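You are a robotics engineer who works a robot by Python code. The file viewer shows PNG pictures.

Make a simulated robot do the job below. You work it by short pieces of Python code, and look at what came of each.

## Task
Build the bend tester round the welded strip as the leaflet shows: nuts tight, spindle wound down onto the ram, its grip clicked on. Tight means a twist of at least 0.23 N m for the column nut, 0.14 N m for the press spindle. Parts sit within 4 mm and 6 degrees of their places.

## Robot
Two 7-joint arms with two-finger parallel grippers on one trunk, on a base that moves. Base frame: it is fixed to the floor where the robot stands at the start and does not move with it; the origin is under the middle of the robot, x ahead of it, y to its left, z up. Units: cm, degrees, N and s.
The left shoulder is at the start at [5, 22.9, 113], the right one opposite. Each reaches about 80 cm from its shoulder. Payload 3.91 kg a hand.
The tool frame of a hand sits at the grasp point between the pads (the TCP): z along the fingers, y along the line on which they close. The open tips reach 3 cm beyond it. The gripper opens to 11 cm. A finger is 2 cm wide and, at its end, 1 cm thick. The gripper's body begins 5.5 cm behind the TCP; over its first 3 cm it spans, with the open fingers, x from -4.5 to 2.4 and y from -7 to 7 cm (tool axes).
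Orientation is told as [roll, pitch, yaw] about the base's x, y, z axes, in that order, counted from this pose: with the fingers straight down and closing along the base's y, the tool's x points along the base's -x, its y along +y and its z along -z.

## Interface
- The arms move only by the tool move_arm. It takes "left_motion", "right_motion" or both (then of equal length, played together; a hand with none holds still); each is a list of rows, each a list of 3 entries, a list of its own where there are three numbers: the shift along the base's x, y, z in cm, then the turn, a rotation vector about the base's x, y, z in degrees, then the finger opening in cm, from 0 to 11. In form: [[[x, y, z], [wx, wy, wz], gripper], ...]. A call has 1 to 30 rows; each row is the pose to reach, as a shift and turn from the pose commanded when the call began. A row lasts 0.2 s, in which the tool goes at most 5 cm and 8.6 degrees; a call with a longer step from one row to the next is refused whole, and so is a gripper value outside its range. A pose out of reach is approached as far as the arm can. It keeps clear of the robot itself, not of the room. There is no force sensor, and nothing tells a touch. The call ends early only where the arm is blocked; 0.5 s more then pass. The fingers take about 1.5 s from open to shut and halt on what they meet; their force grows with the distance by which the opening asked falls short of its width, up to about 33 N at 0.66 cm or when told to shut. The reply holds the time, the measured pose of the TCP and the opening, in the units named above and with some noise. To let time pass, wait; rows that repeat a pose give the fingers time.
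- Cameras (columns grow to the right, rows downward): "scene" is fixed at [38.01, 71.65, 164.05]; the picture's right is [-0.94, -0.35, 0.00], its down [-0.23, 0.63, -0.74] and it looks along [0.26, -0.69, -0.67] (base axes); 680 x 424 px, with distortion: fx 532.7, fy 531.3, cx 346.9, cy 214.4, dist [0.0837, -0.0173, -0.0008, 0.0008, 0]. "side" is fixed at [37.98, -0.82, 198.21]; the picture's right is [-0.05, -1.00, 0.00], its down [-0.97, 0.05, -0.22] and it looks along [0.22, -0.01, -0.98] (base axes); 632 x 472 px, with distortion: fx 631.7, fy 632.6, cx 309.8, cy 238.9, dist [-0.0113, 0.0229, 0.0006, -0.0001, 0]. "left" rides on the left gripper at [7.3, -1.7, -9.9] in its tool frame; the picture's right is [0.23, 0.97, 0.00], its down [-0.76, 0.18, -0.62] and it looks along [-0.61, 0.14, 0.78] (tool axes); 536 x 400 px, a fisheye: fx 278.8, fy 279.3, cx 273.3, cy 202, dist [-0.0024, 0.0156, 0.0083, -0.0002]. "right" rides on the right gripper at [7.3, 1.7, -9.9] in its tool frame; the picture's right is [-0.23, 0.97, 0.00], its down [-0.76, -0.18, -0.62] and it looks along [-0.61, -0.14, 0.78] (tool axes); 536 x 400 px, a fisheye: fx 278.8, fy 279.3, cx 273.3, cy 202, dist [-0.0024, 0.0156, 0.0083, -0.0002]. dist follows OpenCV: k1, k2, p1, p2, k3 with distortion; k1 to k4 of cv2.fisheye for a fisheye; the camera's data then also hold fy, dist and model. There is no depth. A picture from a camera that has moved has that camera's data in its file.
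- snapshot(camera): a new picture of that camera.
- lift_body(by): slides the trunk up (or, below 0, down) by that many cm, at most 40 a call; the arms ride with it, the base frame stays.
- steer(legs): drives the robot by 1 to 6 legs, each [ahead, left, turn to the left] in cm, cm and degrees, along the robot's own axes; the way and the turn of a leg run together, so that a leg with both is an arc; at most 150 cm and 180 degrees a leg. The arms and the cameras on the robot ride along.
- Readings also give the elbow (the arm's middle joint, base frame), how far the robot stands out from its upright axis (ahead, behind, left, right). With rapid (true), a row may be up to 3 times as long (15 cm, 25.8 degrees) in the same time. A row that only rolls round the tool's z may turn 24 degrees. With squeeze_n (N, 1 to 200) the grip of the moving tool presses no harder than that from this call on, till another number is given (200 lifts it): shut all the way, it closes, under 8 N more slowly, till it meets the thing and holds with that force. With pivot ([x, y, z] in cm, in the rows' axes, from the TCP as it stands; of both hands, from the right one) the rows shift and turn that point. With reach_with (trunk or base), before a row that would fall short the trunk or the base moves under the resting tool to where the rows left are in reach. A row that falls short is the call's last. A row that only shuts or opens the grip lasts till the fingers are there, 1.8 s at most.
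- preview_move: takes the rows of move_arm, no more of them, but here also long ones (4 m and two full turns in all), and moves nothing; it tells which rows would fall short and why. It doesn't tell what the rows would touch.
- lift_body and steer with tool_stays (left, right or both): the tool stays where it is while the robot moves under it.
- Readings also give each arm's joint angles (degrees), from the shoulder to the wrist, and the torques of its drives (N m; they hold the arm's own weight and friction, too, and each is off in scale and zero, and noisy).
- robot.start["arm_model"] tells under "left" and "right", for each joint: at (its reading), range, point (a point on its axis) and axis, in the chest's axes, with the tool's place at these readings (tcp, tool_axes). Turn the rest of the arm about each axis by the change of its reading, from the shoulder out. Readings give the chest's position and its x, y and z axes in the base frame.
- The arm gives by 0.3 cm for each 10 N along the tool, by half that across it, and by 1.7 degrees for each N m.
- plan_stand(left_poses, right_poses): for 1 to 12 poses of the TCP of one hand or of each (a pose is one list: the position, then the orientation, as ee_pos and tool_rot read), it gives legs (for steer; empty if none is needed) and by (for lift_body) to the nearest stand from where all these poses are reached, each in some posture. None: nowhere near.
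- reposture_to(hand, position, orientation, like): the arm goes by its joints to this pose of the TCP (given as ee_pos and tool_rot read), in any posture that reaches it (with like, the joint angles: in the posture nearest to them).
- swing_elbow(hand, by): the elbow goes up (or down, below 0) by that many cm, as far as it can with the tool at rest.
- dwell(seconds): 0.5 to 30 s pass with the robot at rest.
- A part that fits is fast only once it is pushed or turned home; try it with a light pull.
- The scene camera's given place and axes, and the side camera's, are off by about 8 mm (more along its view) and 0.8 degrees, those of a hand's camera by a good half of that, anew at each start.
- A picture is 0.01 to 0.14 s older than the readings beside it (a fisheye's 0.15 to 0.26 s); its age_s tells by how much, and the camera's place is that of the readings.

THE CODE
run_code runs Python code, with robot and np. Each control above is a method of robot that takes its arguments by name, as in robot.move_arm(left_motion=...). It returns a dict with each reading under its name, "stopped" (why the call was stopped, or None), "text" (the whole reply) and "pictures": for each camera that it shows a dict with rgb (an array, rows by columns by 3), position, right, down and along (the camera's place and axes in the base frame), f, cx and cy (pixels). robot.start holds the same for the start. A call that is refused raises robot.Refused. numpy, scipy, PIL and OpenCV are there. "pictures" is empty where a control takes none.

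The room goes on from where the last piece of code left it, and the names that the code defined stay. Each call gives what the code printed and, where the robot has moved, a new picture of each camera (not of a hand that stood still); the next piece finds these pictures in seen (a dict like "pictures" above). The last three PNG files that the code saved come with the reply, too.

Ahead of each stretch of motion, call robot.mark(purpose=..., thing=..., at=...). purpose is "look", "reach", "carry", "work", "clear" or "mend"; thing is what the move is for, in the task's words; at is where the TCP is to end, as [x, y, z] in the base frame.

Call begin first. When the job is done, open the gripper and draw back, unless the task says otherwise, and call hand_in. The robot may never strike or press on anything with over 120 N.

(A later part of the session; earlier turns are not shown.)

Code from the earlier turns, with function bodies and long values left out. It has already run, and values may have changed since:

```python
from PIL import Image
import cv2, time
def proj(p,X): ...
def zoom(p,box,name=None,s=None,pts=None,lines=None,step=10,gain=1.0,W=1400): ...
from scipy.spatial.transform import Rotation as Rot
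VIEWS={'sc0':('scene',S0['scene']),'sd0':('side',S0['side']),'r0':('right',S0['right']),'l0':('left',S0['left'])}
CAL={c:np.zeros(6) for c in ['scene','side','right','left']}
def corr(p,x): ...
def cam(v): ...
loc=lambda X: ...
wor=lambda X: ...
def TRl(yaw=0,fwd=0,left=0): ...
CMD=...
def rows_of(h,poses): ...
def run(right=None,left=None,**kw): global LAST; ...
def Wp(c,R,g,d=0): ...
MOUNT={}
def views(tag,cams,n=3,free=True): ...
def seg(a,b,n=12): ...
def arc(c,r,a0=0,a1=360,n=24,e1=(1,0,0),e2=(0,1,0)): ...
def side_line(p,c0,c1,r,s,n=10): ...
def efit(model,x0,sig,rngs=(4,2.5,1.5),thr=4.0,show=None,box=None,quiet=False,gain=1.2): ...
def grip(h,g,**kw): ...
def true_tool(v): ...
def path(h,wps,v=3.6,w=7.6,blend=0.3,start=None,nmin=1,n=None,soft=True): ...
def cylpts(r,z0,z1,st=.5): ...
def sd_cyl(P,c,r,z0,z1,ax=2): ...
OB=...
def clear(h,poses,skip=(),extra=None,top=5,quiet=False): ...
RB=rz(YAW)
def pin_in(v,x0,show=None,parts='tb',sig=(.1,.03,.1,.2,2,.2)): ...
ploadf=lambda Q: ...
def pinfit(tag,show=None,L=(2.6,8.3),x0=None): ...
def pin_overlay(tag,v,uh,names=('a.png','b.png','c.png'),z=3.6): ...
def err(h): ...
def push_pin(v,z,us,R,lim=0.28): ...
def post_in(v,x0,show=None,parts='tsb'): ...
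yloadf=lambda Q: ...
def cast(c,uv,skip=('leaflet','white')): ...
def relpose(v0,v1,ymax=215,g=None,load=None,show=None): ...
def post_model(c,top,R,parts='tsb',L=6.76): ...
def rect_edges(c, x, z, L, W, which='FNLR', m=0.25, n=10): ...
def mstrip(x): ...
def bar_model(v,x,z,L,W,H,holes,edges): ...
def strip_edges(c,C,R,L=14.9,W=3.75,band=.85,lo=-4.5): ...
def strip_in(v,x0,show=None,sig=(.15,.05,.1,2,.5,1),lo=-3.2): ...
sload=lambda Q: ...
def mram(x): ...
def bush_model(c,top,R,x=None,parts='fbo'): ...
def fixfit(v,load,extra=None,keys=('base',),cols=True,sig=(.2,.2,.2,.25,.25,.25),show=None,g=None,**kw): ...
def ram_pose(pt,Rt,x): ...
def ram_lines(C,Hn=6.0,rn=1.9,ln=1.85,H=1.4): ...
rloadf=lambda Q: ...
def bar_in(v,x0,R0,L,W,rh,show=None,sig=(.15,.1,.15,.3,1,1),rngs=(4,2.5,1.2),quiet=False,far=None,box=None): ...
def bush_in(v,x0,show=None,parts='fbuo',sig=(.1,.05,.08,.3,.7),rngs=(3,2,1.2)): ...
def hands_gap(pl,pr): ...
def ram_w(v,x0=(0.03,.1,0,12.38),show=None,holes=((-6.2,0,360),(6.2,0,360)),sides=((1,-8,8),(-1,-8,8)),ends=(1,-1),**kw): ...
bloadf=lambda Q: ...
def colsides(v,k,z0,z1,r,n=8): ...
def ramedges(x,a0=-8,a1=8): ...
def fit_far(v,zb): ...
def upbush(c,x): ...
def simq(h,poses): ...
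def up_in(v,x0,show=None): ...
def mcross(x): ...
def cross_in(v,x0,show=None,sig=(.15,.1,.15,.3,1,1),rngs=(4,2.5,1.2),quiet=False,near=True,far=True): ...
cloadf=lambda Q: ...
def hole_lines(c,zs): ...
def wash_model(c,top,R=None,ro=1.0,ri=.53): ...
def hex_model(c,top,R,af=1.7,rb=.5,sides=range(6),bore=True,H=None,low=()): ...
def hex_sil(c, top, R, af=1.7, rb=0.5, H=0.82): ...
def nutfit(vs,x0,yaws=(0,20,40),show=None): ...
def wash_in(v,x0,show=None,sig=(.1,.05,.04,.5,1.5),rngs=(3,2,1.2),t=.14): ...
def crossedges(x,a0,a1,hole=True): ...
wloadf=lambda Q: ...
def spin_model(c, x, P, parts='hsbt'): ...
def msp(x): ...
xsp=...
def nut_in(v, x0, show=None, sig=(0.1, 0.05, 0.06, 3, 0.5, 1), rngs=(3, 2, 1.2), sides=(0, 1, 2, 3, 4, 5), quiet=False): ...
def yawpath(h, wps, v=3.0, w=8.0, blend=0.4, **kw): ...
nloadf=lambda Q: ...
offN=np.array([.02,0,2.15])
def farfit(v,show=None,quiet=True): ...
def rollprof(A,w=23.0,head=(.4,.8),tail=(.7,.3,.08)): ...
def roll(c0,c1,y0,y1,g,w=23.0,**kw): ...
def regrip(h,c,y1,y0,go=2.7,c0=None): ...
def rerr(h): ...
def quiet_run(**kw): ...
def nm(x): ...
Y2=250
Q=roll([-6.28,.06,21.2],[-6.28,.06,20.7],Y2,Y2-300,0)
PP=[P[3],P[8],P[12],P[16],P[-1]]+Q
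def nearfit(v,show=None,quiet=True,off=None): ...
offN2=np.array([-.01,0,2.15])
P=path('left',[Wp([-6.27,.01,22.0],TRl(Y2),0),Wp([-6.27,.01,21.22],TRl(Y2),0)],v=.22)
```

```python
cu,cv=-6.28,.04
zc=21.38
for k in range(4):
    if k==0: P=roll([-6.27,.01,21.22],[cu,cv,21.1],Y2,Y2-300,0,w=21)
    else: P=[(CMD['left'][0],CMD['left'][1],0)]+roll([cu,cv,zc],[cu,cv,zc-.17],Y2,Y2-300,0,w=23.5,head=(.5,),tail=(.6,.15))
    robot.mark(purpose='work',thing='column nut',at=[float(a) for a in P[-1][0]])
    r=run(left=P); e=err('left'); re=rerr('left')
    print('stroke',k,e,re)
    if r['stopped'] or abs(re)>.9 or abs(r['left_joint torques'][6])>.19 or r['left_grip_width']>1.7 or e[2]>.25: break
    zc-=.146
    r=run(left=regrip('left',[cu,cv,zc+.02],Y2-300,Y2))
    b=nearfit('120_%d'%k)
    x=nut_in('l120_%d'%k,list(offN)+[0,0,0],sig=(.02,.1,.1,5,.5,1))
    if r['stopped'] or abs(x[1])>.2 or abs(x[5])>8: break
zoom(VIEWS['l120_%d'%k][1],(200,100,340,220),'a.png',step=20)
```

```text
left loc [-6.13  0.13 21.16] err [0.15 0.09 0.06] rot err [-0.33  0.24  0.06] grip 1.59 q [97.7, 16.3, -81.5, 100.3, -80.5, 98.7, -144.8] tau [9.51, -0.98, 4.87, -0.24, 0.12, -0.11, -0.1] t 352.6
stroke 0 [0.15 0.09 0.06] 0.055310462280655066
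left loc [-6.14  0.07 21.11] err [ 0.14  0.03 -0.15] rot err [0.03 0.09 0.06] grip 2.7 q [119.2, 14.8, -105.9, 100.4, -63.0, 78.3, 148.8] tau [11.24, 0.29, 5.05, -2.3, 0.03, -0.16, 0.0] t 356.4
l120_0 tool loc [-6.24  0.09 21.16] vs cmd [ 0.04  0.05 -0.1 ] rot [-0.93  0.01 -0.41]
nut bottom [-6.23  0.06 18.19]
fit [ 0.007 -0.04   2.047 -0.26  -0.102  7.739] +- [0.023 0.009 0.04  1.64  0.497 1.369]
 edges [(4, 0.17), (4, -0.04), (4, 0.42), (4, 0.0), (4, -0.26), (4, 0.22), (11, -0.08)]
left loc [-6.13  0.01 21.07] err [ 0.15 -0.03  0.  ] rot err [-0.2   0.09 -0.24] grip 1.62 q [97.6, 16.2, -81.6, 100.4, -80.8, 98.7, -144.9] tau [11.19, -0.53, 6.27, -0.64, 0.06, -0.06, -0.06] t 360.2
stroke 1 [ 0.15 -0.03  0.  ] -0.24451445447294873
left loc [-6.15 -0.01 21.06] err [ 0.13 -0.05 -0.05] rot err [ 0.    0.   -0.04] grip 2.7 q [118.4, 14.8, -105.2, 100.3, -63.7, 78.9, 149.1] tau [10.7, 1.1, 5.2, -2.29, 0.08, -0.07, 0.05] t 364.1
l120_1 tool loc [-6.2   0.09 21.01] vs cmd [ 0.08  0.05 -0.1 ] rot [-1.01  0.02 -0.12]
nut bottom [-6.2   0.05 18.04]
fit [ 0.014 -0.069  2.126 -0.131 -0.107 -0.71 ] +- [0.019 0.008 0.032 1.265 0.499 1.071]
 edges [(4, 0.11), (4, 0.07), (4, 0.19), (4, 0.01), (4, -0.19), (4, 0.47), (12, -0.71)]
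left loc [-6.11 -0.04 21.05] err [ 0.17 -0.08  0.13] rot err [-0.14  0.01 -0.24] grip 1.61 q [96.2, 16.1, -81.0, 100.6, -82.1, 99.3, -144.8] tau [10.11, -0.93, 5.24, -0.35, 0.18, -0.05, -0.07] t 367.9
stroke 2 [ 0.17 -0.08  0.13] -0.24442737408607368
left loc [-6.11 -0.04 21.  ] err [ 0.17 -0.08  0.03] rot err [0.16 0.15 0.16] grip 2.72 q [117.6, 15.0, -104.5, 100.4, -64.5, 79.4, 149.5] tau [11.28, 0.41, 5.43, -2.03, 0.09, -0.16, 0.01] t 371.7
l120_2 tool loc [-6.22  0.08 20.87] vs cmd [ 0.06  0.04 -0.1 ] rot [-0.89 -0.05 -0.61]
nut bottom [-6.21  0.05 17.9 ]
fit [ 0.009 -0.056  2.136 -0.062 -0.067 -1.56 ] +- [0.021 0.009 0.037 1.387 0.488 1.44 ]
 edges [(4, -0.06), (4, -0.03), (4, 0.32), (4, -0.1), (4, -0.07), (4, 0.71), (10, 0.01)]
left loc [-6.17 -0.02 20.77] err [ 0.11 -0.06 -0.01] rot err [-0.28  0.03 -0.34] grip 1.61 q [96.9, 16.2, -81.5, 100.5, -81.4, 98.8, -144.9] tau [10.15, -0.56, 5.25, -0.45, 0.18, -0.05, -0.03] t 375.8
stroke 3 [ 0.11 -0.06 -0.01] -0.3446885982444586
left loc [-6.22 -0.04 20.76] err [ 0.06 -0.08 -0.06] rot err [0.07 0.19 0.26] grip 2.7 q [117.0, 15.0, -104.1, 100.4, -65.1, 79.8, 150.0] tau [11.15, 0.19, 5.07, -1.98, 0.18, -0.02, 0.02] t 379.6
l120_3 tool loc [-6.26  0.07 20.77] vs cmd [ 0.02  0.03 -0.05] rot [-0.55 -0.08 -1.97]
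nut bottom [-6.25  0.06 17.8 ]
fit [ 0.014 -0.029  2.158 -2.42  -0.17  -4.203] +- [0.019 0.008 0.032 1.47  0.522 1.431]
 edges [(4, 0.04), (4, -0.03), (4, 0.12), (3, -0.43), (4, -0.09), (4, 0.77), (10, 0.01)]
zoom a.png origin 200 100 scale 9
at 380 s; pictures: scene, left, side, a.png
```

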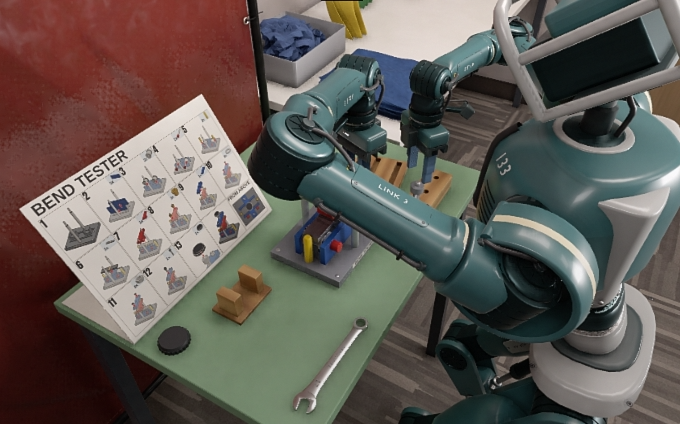

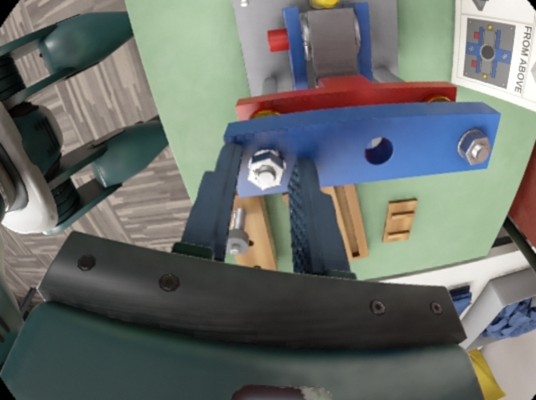

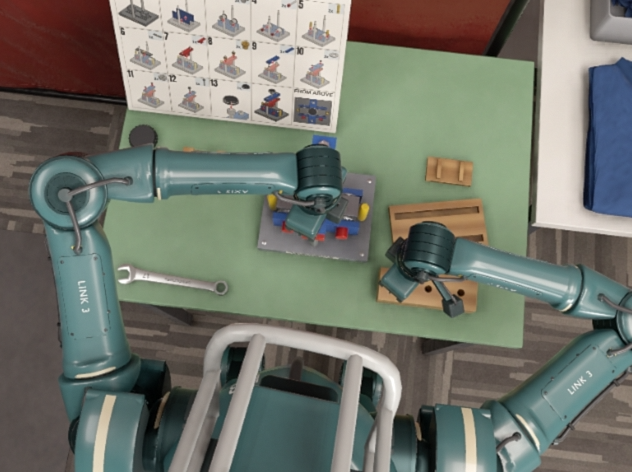

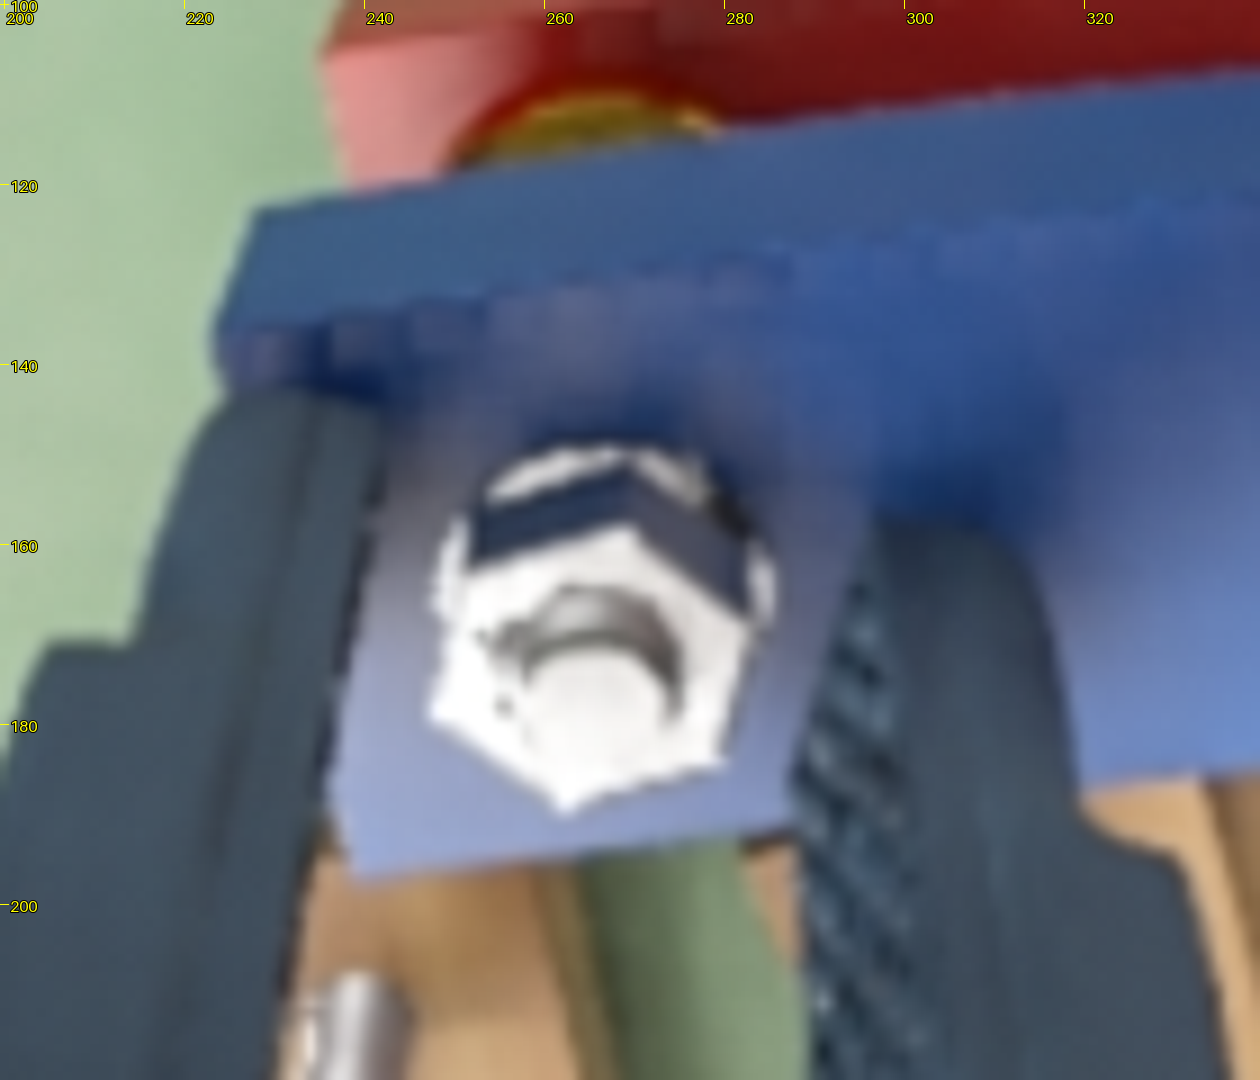

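```python
zc=20.81
P=[(CMD['left'][0],CMD['left'][1],0)]+roll([cu,cv,zc],[cu,cv,zc-.08],Y2,Y2-165,0,w=22,head=(.5,),tail=(.6,.2)); yl=Y2-165; zc-=.08
robot.mark(purpose='work',thing='column nut',at=[float(a) for a in P[-1][0]])
r=quiet_run(left=P)
while True:
    t7=r['left_joint torques'][6]
    print(yl,'rerr %.2f'%rerr('left'),'t7',t7,'g',r['left_grip_width'],'q7',r['left_joint angles'][6],err('left'))
    if r['stopped'] or t7<-.42 or r['left_grip_width']>1.68 or yl<-56: break
    st=36 if t7>-.12 else (22 if t7>-.24 else 10); st=min(st,yl+62)
    zc-=st*.00045
    r=quiet_run(left=[Wp([cu,cv,zc],TRl(yl-st*.55),0),Wp([cu,cv,zc],TRl(yl-st),0)]); yl-=st
views('121',['left'],free=False)
zoom(VIEWS['l121'][1],(200,100,340,220),'a.png',step=20)
```

```text
85 rerr 0.16 t7 -0.08 g 1.61 q7 -10.5 [ 0.08 -0.03  0.04]
49 rerr 0.06 t7 -0.06 g 1.61 q7 -46.4 [ 0.09 -0.04  0.05]
13 rerr 0.46 t7 -0.19 g 1.61 q7 -81.7 [ 0.11 -0.04  0.07]
-9 rerr 0.36 t7 -0.36 g 1.62 q7 -103.4 [ 0.1  -0.06  0.07]
-19 rerr 0.46 t7 -0.45 g 1.7 q7 -113.1 [0.06 0.1  0.09]
zoom a.png origin 200 100 scale 9
at 385 s; pictures: scene, left, side, a.png
```

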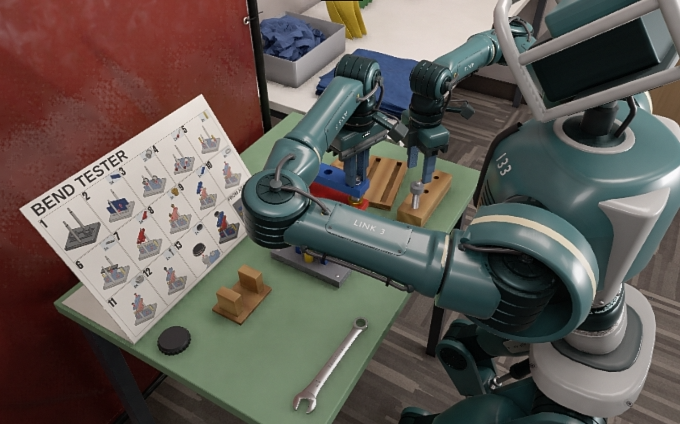

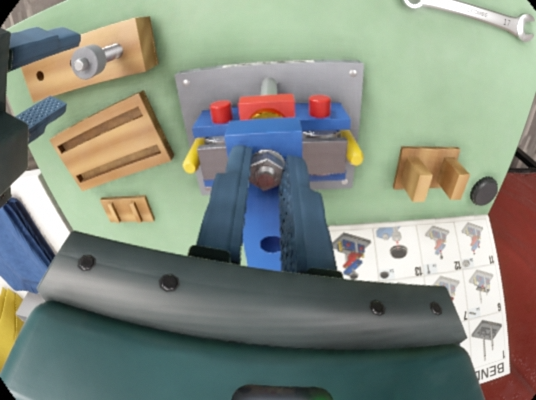

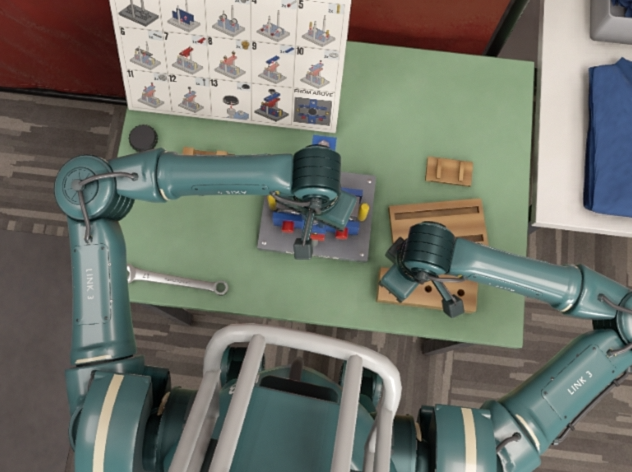

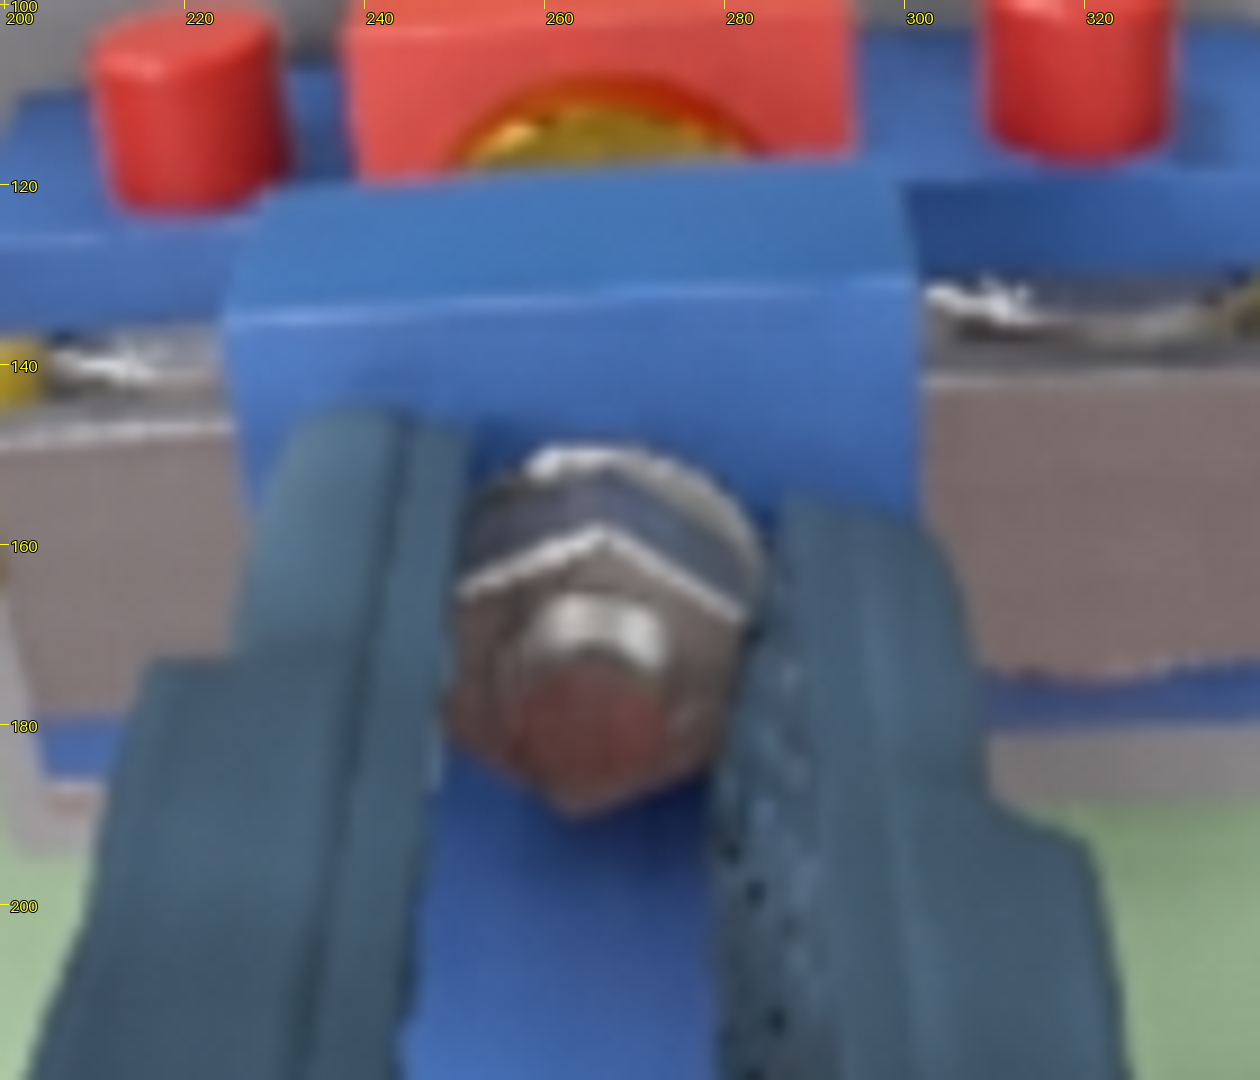

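```python
def rect_leaf(v,box,name,s=60):
    # flat view of the leaflet; box in (v, height along the sheet)
    c=cam(v); v0,v1,h0,h1=box
    V,H=np.meshgrid(np.arange(v1,v0,-1/s),np.arange(h1,h0,-1/s)); k=1/np.hypot(1,.57)
    X=np.c_[16.9+.57*k*H.ravel(),V.ravel(),-1.83+k*H.ravel()]
    uv=proj(c,wor(X)).astype(np.float32).reshape(V.shape+(2,))
    im=cv2.remap(c['rgb'],uv[...,0],uv[...,1],cv2.INTER_CUBIC); Image.fromarray(im).save(name)
best=[]
for k,(cn,p) in VIEWS.items():
    if cn in('left','right'):
        c=cam(k); X=wor(np.array([[19,18,2.],[19,26,2.],[19,22,2.]])); d=X[2]-c['position']
        if d@c['along']/np.linalg.norm(d)>.6:
            uv=proj(c,X)
            if (uv[:,0]>0).all() and (uv[:,0]<536).all() and (uv[:,1]>0).all() and (uv[:,1]<230).all(): best.append((np.linalg.norm(uv[0]-uv[1]),k))
print(sorted(best)[::-1][:8])
rect_leaf(sorted(best)[-1][1],(6,32,0,10),'a.png',s=50)
zoom(VIEWS['l117'][1],(60,0,230,90),'b.png',step=20,gain=1.6)
zoom(VIEWS['sc121'][1] if 'sc121' in VIEWS else seen['scene'],(145,315,205,365),'c.png',step=20,gain=1.6)
```

```text
[(np.float64(118.49840542393963), 'l55'), (np.float64(118.43620647884671), 'l54'), (np.float64(99.16238173837145), 'l50'), (np.float64(58.34323115404065), 'r23'), (np.float64(50.79779648285222), 'r34'), (np.float64(50.28166020660778), 'r33'), (np.float64(48.606611086171846), 'r98'), (np.float64(48.56271186964515), 'r97')]
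zoom b.png origin 60 0 scale 8
zoom c.png origin 145 315 scale 23
at 385 s; pictures: a.png, b.png, c.png
```

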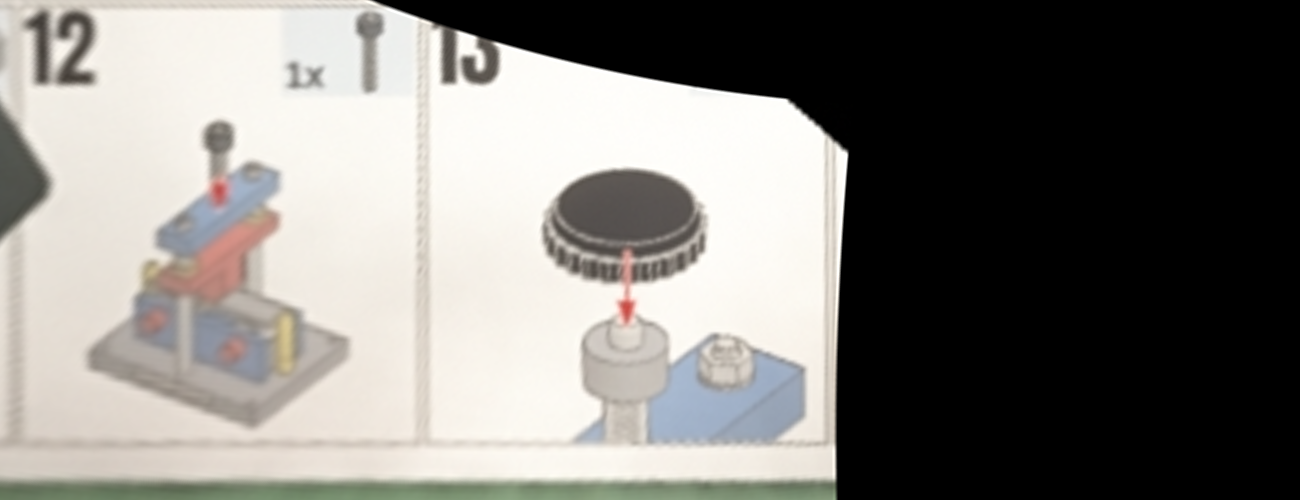

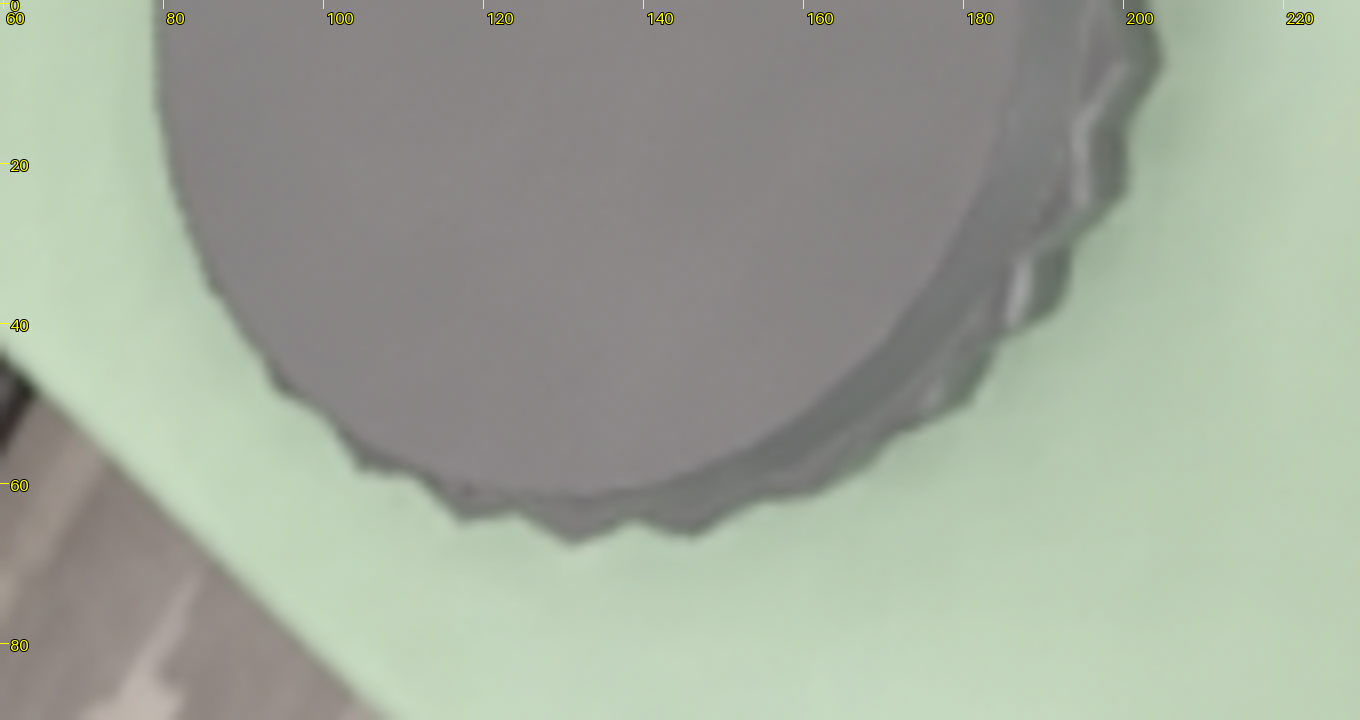

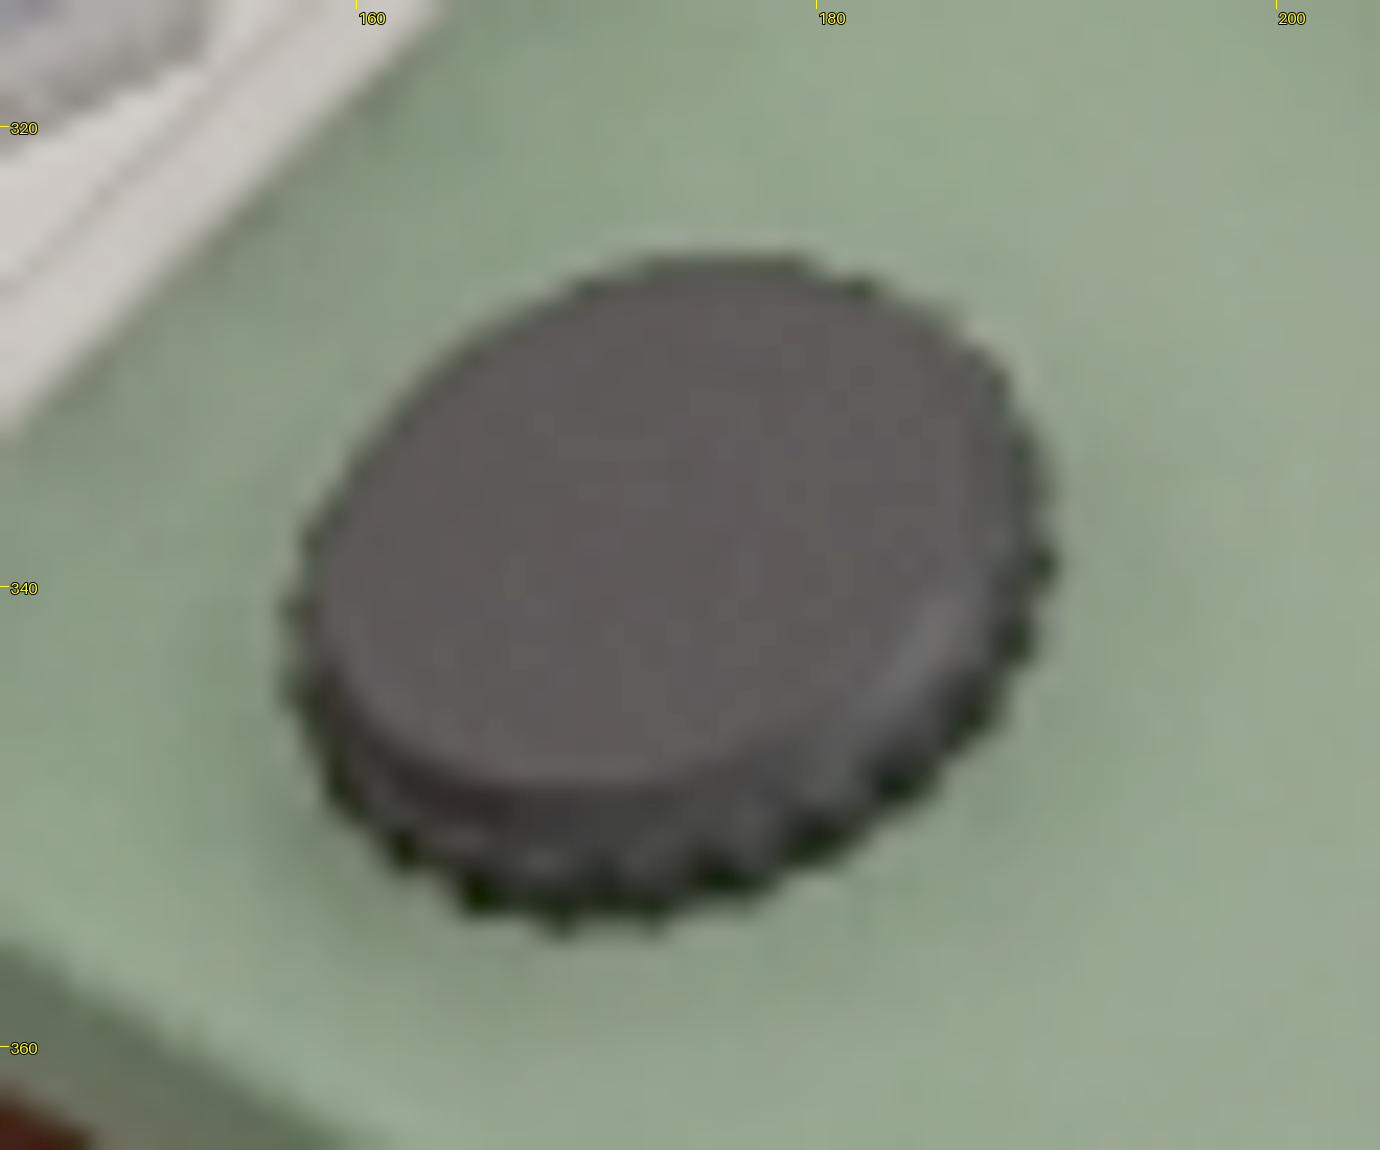

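```python
views('122',['right'])
c=cam('r122')
def sm(x): return spin_model(c,(wor(x[:3]),RB@Rot.from_rotvec(np.radians([x[3],x[4],0])).as_matrix()),x[5:10])
xs2=efit(sm,xsp,[.2,.2,.05,1,1,.02,.05,.02,.05,.03],show=['a.png'])
pt,Rt=true_tool('r122'); print(loc(pt),loc(pt)-loc(CMD['right'][0]))
c0=loc(CMD['left'][0])
PL=[(CMD['left'][0],CMD['left'][1],2.8)]+path('left',[Wp(c0+[0,0,3.6],TRl(-19),3.2),Wp([-1,14,23.5],TRl(-12),5),Wp([9.5,33.5,13],TRl(-2),7.5),Wp([10.9,36.35,5.5],TRl(0),7.5)],v=3.8,w=8,blend=.45,start=(CMD['left'][0],CMD['left'][1],2.8))
print(len(PL)); simq('left',PL); clear('left',PL[3:],top=8)
print(robot.preview_move(left_motion=rows_of('left',PL))['text'])
```

```text
fit [-12.798 -15.868   8.18   -1.759   0.229   1.469   1.564   0.58    0.806   0.737] +- [0.019 0.019 0.049 0.555 0.538 0.008 0.045 0.009 0.037 0.016]
 edges [(12, 0.27), (4, 0.15), (4, 0.11), (4, -0.15), (4, 0.04), (3, -0.21), (3, -0.48), (10, 0.08), (4, -0.3), (5, 0.12), (4, 0.15)]
zoom None origin 238 89 scale 11
[-12.84 -15.93  14.27] [-0.14 -0.08 -0.03]
19
0 [ 103.   17.  -88.  101.  -77.   93. -114.] 0.0 22
4 [ 113.   28.  -96.  101.  -69.   91. -123.] 0.0 24
8 [ 109.   43. -100.   97.  -76.   91. -137.] 0.0 24
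12 [  98.   48.  -99.   79.  -84.   88. -153.] 0.0 19
16 [  86.   47.  -96.   65.  -89.   81. -161.] 0.0 11
18 [  85.   47.  -94.   65.  -90.   82. -162.] 0.0 10
clearance ['finger-studN 2.31 @0', 'finger-grip 3.23 @15', 'finger-cross 3.59 @0', 'finger-stand 3.89 @11', 'finger-table 4.42 @15', 'finger-colN 5.61 @0', 'finger-leaflet 6.41 @15', 'finger-bushN 7.89 @0']
every row is in reach
at 385 s; pictures: scene, side, a.png
```

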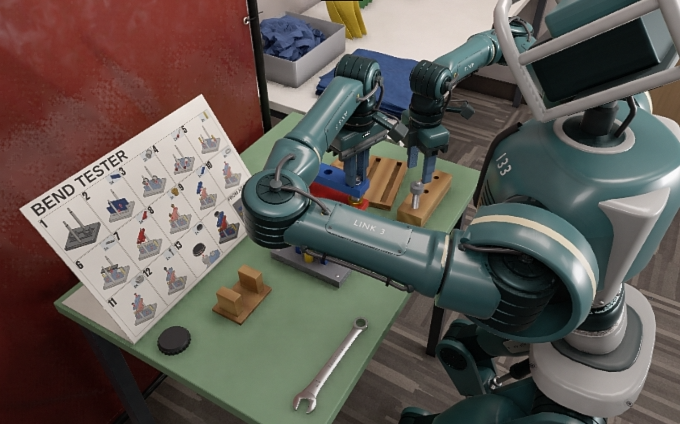

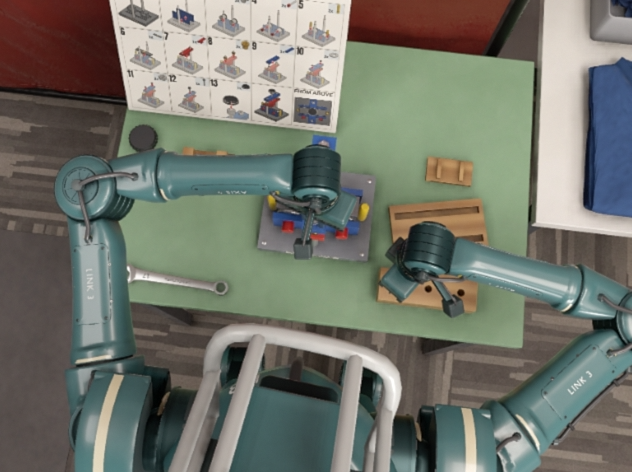

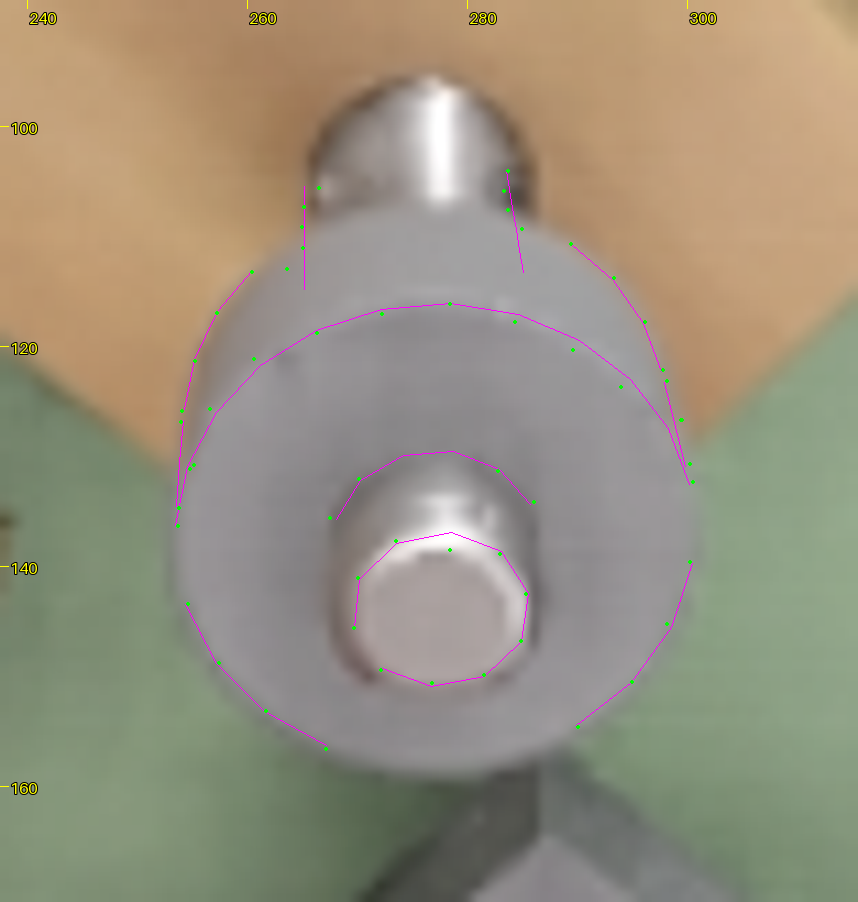

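```python
vs=['r122','l121','l120_3','l108','l118']
def smm(x):
    M=[]
    for i,v in enumerate(vs):
        c=cam(v); R=RB@Rot.from_rotvec(np.radians([x[0],x[1],0])).as_matrix(); top=wor(x[2+3*i:5+3*i])
        M+=spin_model(c,(top,R),[1.47,1.56,.58,.82,.74],'hbt')
        w=c['position']-top; el=np.hypot(*w[:2])/w[2]; a=1.56+max(.3,(1.47-0)/el*.95)
        if a<5: M+=[(c,)+side_line(c,top-a*R[:,2],top-5.9*R[:,2],.74,s,6) for s in(-1,1)]
    return M
x0=[-1,-.6]+[-12.79,-15.9,8.18]*len(vs)
xm=efit(smm,x0,[2,2]+[.3,.3,.15]*len(vs),rngs=(4,2.5,1.2),show=['x.png','a.png','b.png','c.png'])
```

```text
fit [ -1.078  -0.641 -12.812 -15.877   8.194 -13.235 -15.617   8.416 -12.837 -16.176   8.306 -12.751 -15.837   8.306 -12.376 -15.653   8.14 ] +- [0.239 0.179 0.022 0.02  0.059 0.01  0.084 0.115 0.048 0.149 0.142 0.087 0.12  0.127 0.057 0.148 0.147]
 edges [(12, 0.38), (4, 0.18), (4, 0.18), (4, -0.23), (4, -0.09), (3, -0.2), (3, -0.39), (10, 0.02), (5, -0.1), (6, -0.01), (5, 0.08), (12, -0.11), (4, -0.08), (4, -0.18), (4, 0.11), (4, -0.18), (3, -0.05), (3, -0.1), (10, 0.01), (4, 0.01), (6, -0.31), (5, 0.09), (10, -0.15), (2, 1.17), (4, -0.06), (4, 0.03), (4, 0.01), (0, None), (3, 0.28), (9, -0.13), (6, 0.0), (6, -0.1), (6, 0.06), (12, -0.15), (4, -0.34), (4, 0.04), (4, 0.01), (4, -0.09), (3, -0.24), (3, -0.06), (10, 0.09), (6, -0.01), (6, -0.96), (6, 0.32), (3, -0.27), (0, None), (3, 0.46), (1, 0.42), (0, None), (0, None), (1, -0.95), (1, 0.26), (0, None), (5, 0.26), (2, -1.52)]
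zoom None origin 238 90 scale 11
zoom None origin 56 29 scale 14
zoom None origin 208 198 scale 13
zoom None origin 57 143 scale 13
at 385 s; pictures: a.png, b.png, c.png
```

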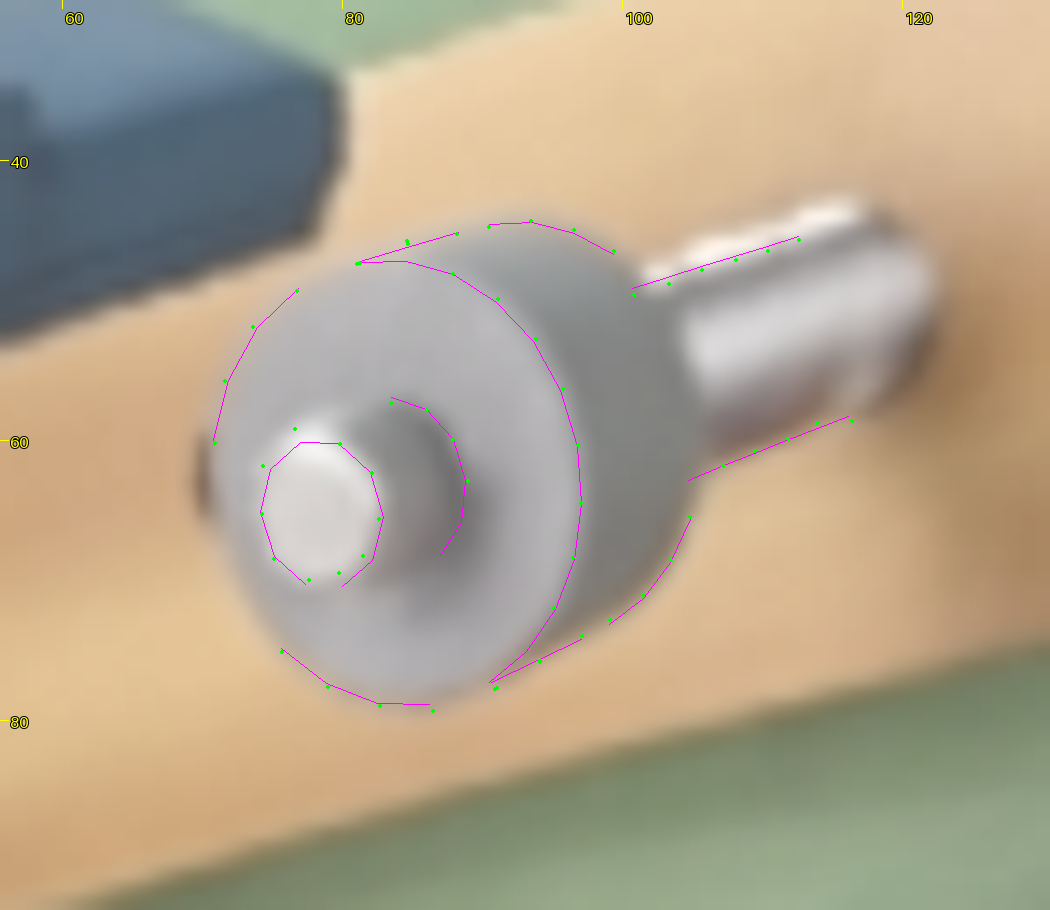

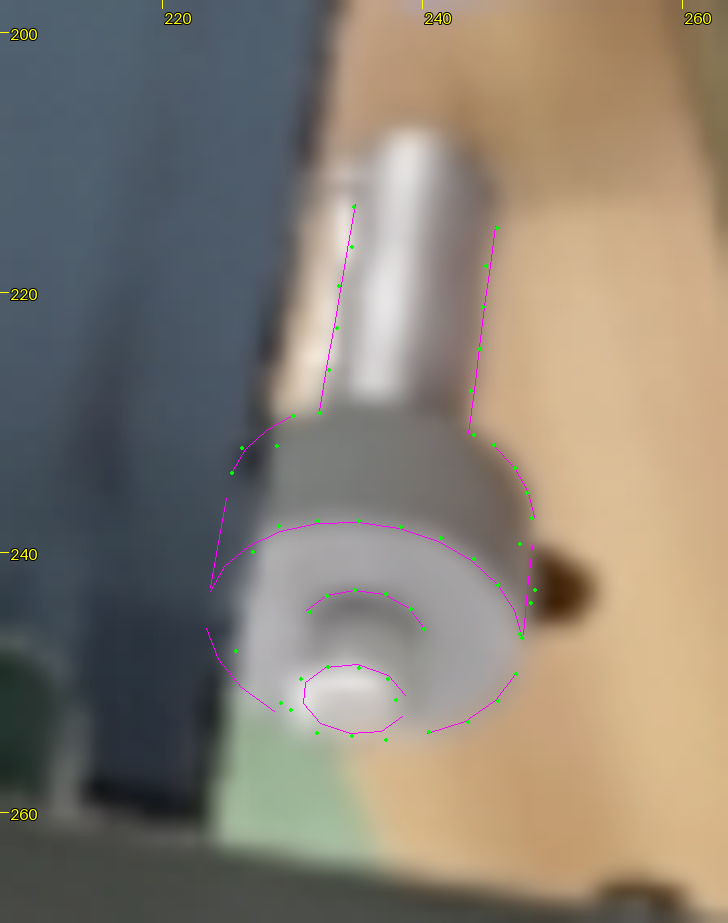

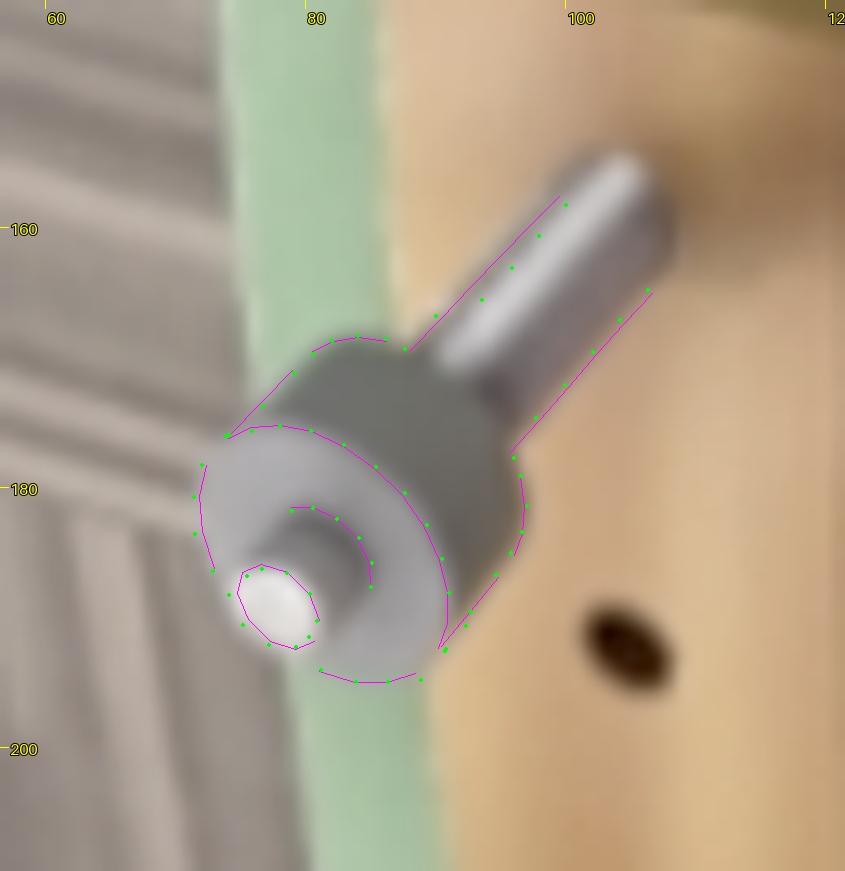

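```python
PL=[(CMD['left'][0],CMD['left'][1],2.8)]+path('left',[Wp(c0+[0,0,3.6],TRl(-19),3.2),Wp([-1,14,23.5],TRl(-2),5),Wp([9.5,33.5,13.5],TRl(21),7.5),Wp([10.9,36.35,5.5],TRl(25),7.5)],v=3.8,w=8,blend=.45,start=(CMD['left'][0],CMD['left'][1],2.8))
PR=[tuple(CMD['right'])]*9+path('right',[Wp([-12.55,-15.89,9.12],TRl(55),4.3)],n=len(PL)-9)
clear('left',PL[3:],top=4); clear('right',PR,top=4)
robot.mark(purpose='reach',thing='press spindle',at=[float(a) for a in PR[-1][0]])
r=run(left=PL,right=PR)
views('123',['right','left'])
def spin_in(v,x0,sig=(.2,.2,.1,1,1),show=None,parts='hbt',rngs=(4,2.5,1.2),quiet=False):
    h=VIEWS[v][0]; c=dict(corr(MOUNT[h],CAL[h]),rgb=VIEWS[v][1]['rgb'])
    def m(x):
        R=Rot.from_rotvec(np.radians([x[3],x[4],0])).as_matrix()@np.diag([1,-1,-1.]); top=np.array(x[:3]); e1,e2,ax=R.T
        M=[(c,)+arc(top,1.47,-50,50,10,e1,e2),(c,)+arc(top,1.47,130,230,10,e1,e2),(c,)+arc(top-1.56*ax,1.47,-40,40,8,e1,e2),(c,)+arc(top+.82*ax,.48,0,360,10,e1,e2),(c,)+arc(top,.58,-70,70,6,e1,e2)]
        if 's' in parts: M+=[(c,)+side_line(c,top-3.6*ax,top-6.0*ax,.76,s,8) for s in(-1,1)]
        return M
    return efit(m,x0,sig,show=show,rngs=rngs,quiet=quiet)
x=spin_in('r123',[0,0,.92,0,0],show=['a.png'],parts='s')
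```

```text
clearance ['finger-studN 2.31 @0', 'finger-grip 3.23 @15', 'finger-cross 3.59 @0', 'finger-stand 4.33 @11']
clearance ['finger-spin 0.45 @18', 'finger-block 4.04 @18', 'body-spin 5.87 @18', 'finger-rack 6.99 @18']
right loc [-12.68 -16.03   9.02] err [-0.13 -0.14 -0.1 ] rot err [0.25 0.19 0.06] grip 4.39 q [80.8, 49.7, -86.8, 131.2, -96.8, 90.7, -153.5] tau [9.5, 0.58, 3.73, 0.94, 0.14, -0.05, -0.06] t 389.7
left loc [10.89 36.24  5.49] err [-0.01 -0.11 -0.01] rot err [-0.4  -0.08 -0.24] grip 7.48 q [81.6, 46.5, -88.1, 64.5, -93.1, 83.6, -137.2] tau [12.69, 0.08, 5.32, 0.44, 0.1, -0.11, -0.04] t 389.7
fit [0.071 0.128 0.715 0.075 0.676] +- [0.021 0.008 0.033 0.139 0.305]
 edges [(10, 0.13), (9, -0.18), (8, -0.06), (9, 0.12), (4, -0.15), (7, 0.11), (7, -0.13)]
zoom None origin 237 114 scale 8
at 390 s; pictures: scene, right, left, side, a.png
```

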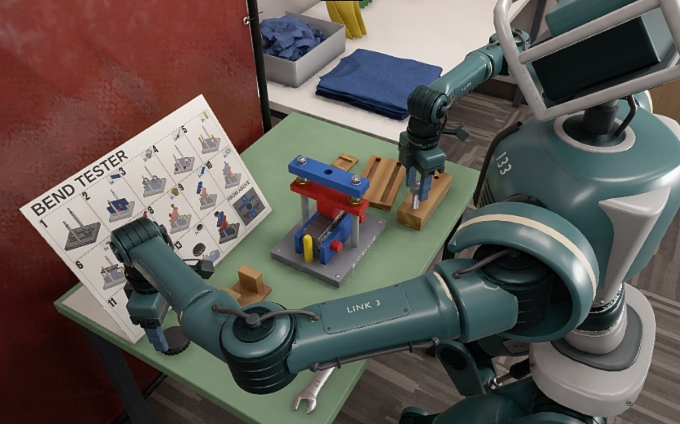

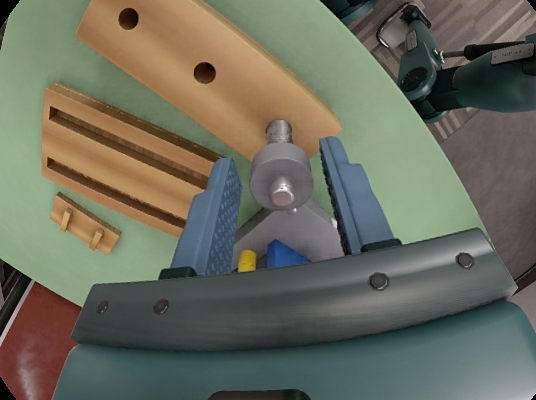

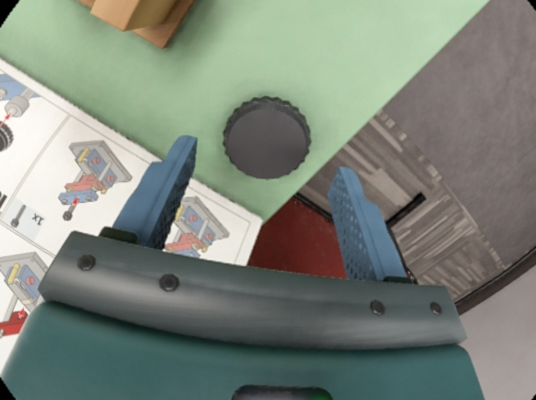

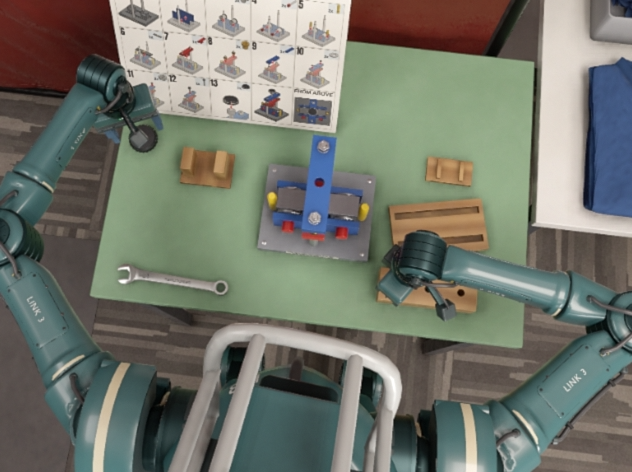

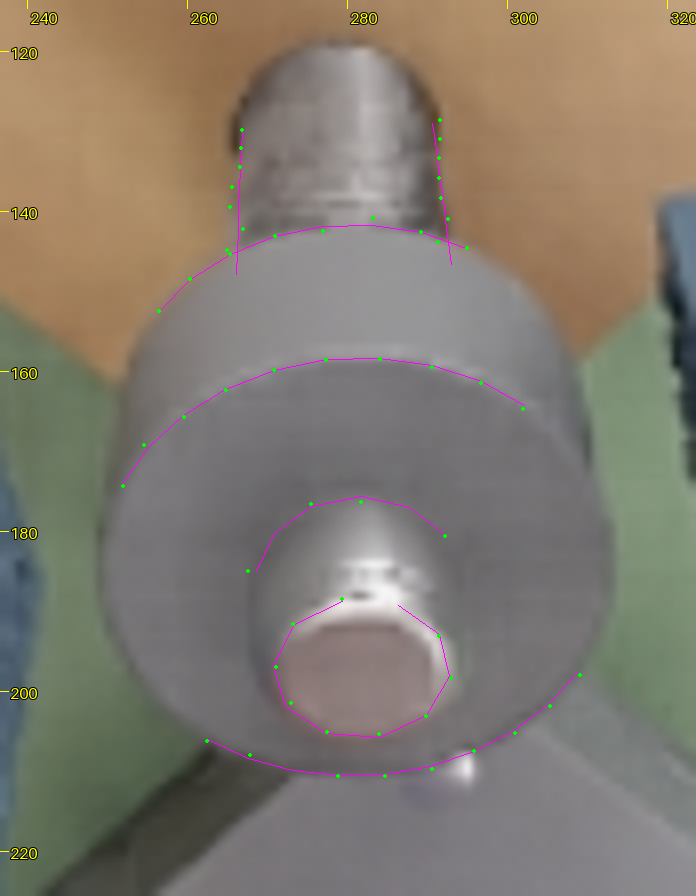

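```python
r=grip('right',0)
views('124',['right'],free=False)
x=spin_in('r124',[0,0,.82,0,0],sig=(.2,.2,.05,1,1),show=['a.png'],parts='s')
OB['nutF']=lambda Q:sd_cyl(Q,(6.21,0),1.0,17.58,18.55); OB['nutN']=lambda Q:sd_cyl(Q,(-6.2,0),1.0,17.58,18.55)
spl=cylpts(.8,2.4,10.8)
c0=loc(CMD['right'][0]); YS=55
P=path('right',[Wp(c0+[0,0,4.6],TRl(55),0)],v=1.8,soft=False)
P=path('right',[Wp(c0+[0,0,8],TRl(55),0),Wp([-9.5,-12.5,24],TRl(YS),0),Wp([-2,-3,31.2],TRl(YS),0),Wp([.12,.08,30.0],TRl(YS),0)],v=2.8,blend=.4)
print(len(P)); simq('right',P); clear('right',P[3:],extra=spl,skip=('spin',),top=8)
print([np.round(loc(p[0]),1).tolist() for p in P])
print(robot.preview_move(right_motion=rows_of('right',P+roll([0,0,28],[0,0,22],YS,YS-300,0,w=60)))['text'])
```

```text
right loc [-12.64 -15.96   9.1 ] err [-0.09 -0.07 -0.02] rot err [ 0.31  0.27 -0.04] grip 2.88 q [80.9, 49.5, -86.8, 131.0, -96.7, 90.8, -153.6] tau [9.87, -0.13, 3.84, 0.73, -0.04, -0.07, -0.04] t 390.9
fit [ 0.048  0.016  0.679 -0.868  0.969] +- [0.022 0.008 0.034 0.182 0.335]
 edges [(9, 0.08), (10, -0.11), (8, -0.16), (9, -0.13), (4, -0.23), (8, 0.24), (7, 0.12)]
zoom None origin 235 115 scale 8
17
0 [  86.   49.  -90.  131.  -94.   89. -153.] 0.0 13
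4 [ 103.   46.  -89.  127.  -76.   93. -154.] 0.0 17
8 [ 112.   32.  -88.  108.  -68.   97. -157.] 0.0 15
12 [ 115.   15.  -89.   83.  -67.  100. -164.] 0.0 8
16 [ 113.   10.  -89.   78.  -68.   99. -166.] 0.0 6
clearance ['load-cross 2.00 @13', 'load-nutN 3.77 @8', 'load-studN 4.09 @8', 'load-nutF 4.42 @13', 'load-block 4.46 @0', 'load-studF 4.83 @13', 'load-colN 5.47 @7', 'load-colF 6.01 @13']
[[-12.5, -15.9, 10.0], [-12.5, -15.9, 12.0], [-12.5, -15.9, 14.6], [-12.2, -15.5, 17.1], [-11.5, -14.8, 19.4], [-10.6, -13.7, 21.5], [-9.5, -12.5, 23.5], [-8.3, -11.0, 25.1], [-6.9, -9.2, 26.5], [-5.5, -7.5, 27.8], [-4.1, -5.7, 29.1], [-2.7, -3.9, 30.5], [-1.4, -2.1, 30.8], [-0.4, -0.7, 30.3], [-0.0, -0.1, 30.1], [0.1, 0.0, 30.0], [0.1, 0.1, 30.0]]
every row is in reach
at 391 s; pictures: scene, right, side, a.png
```

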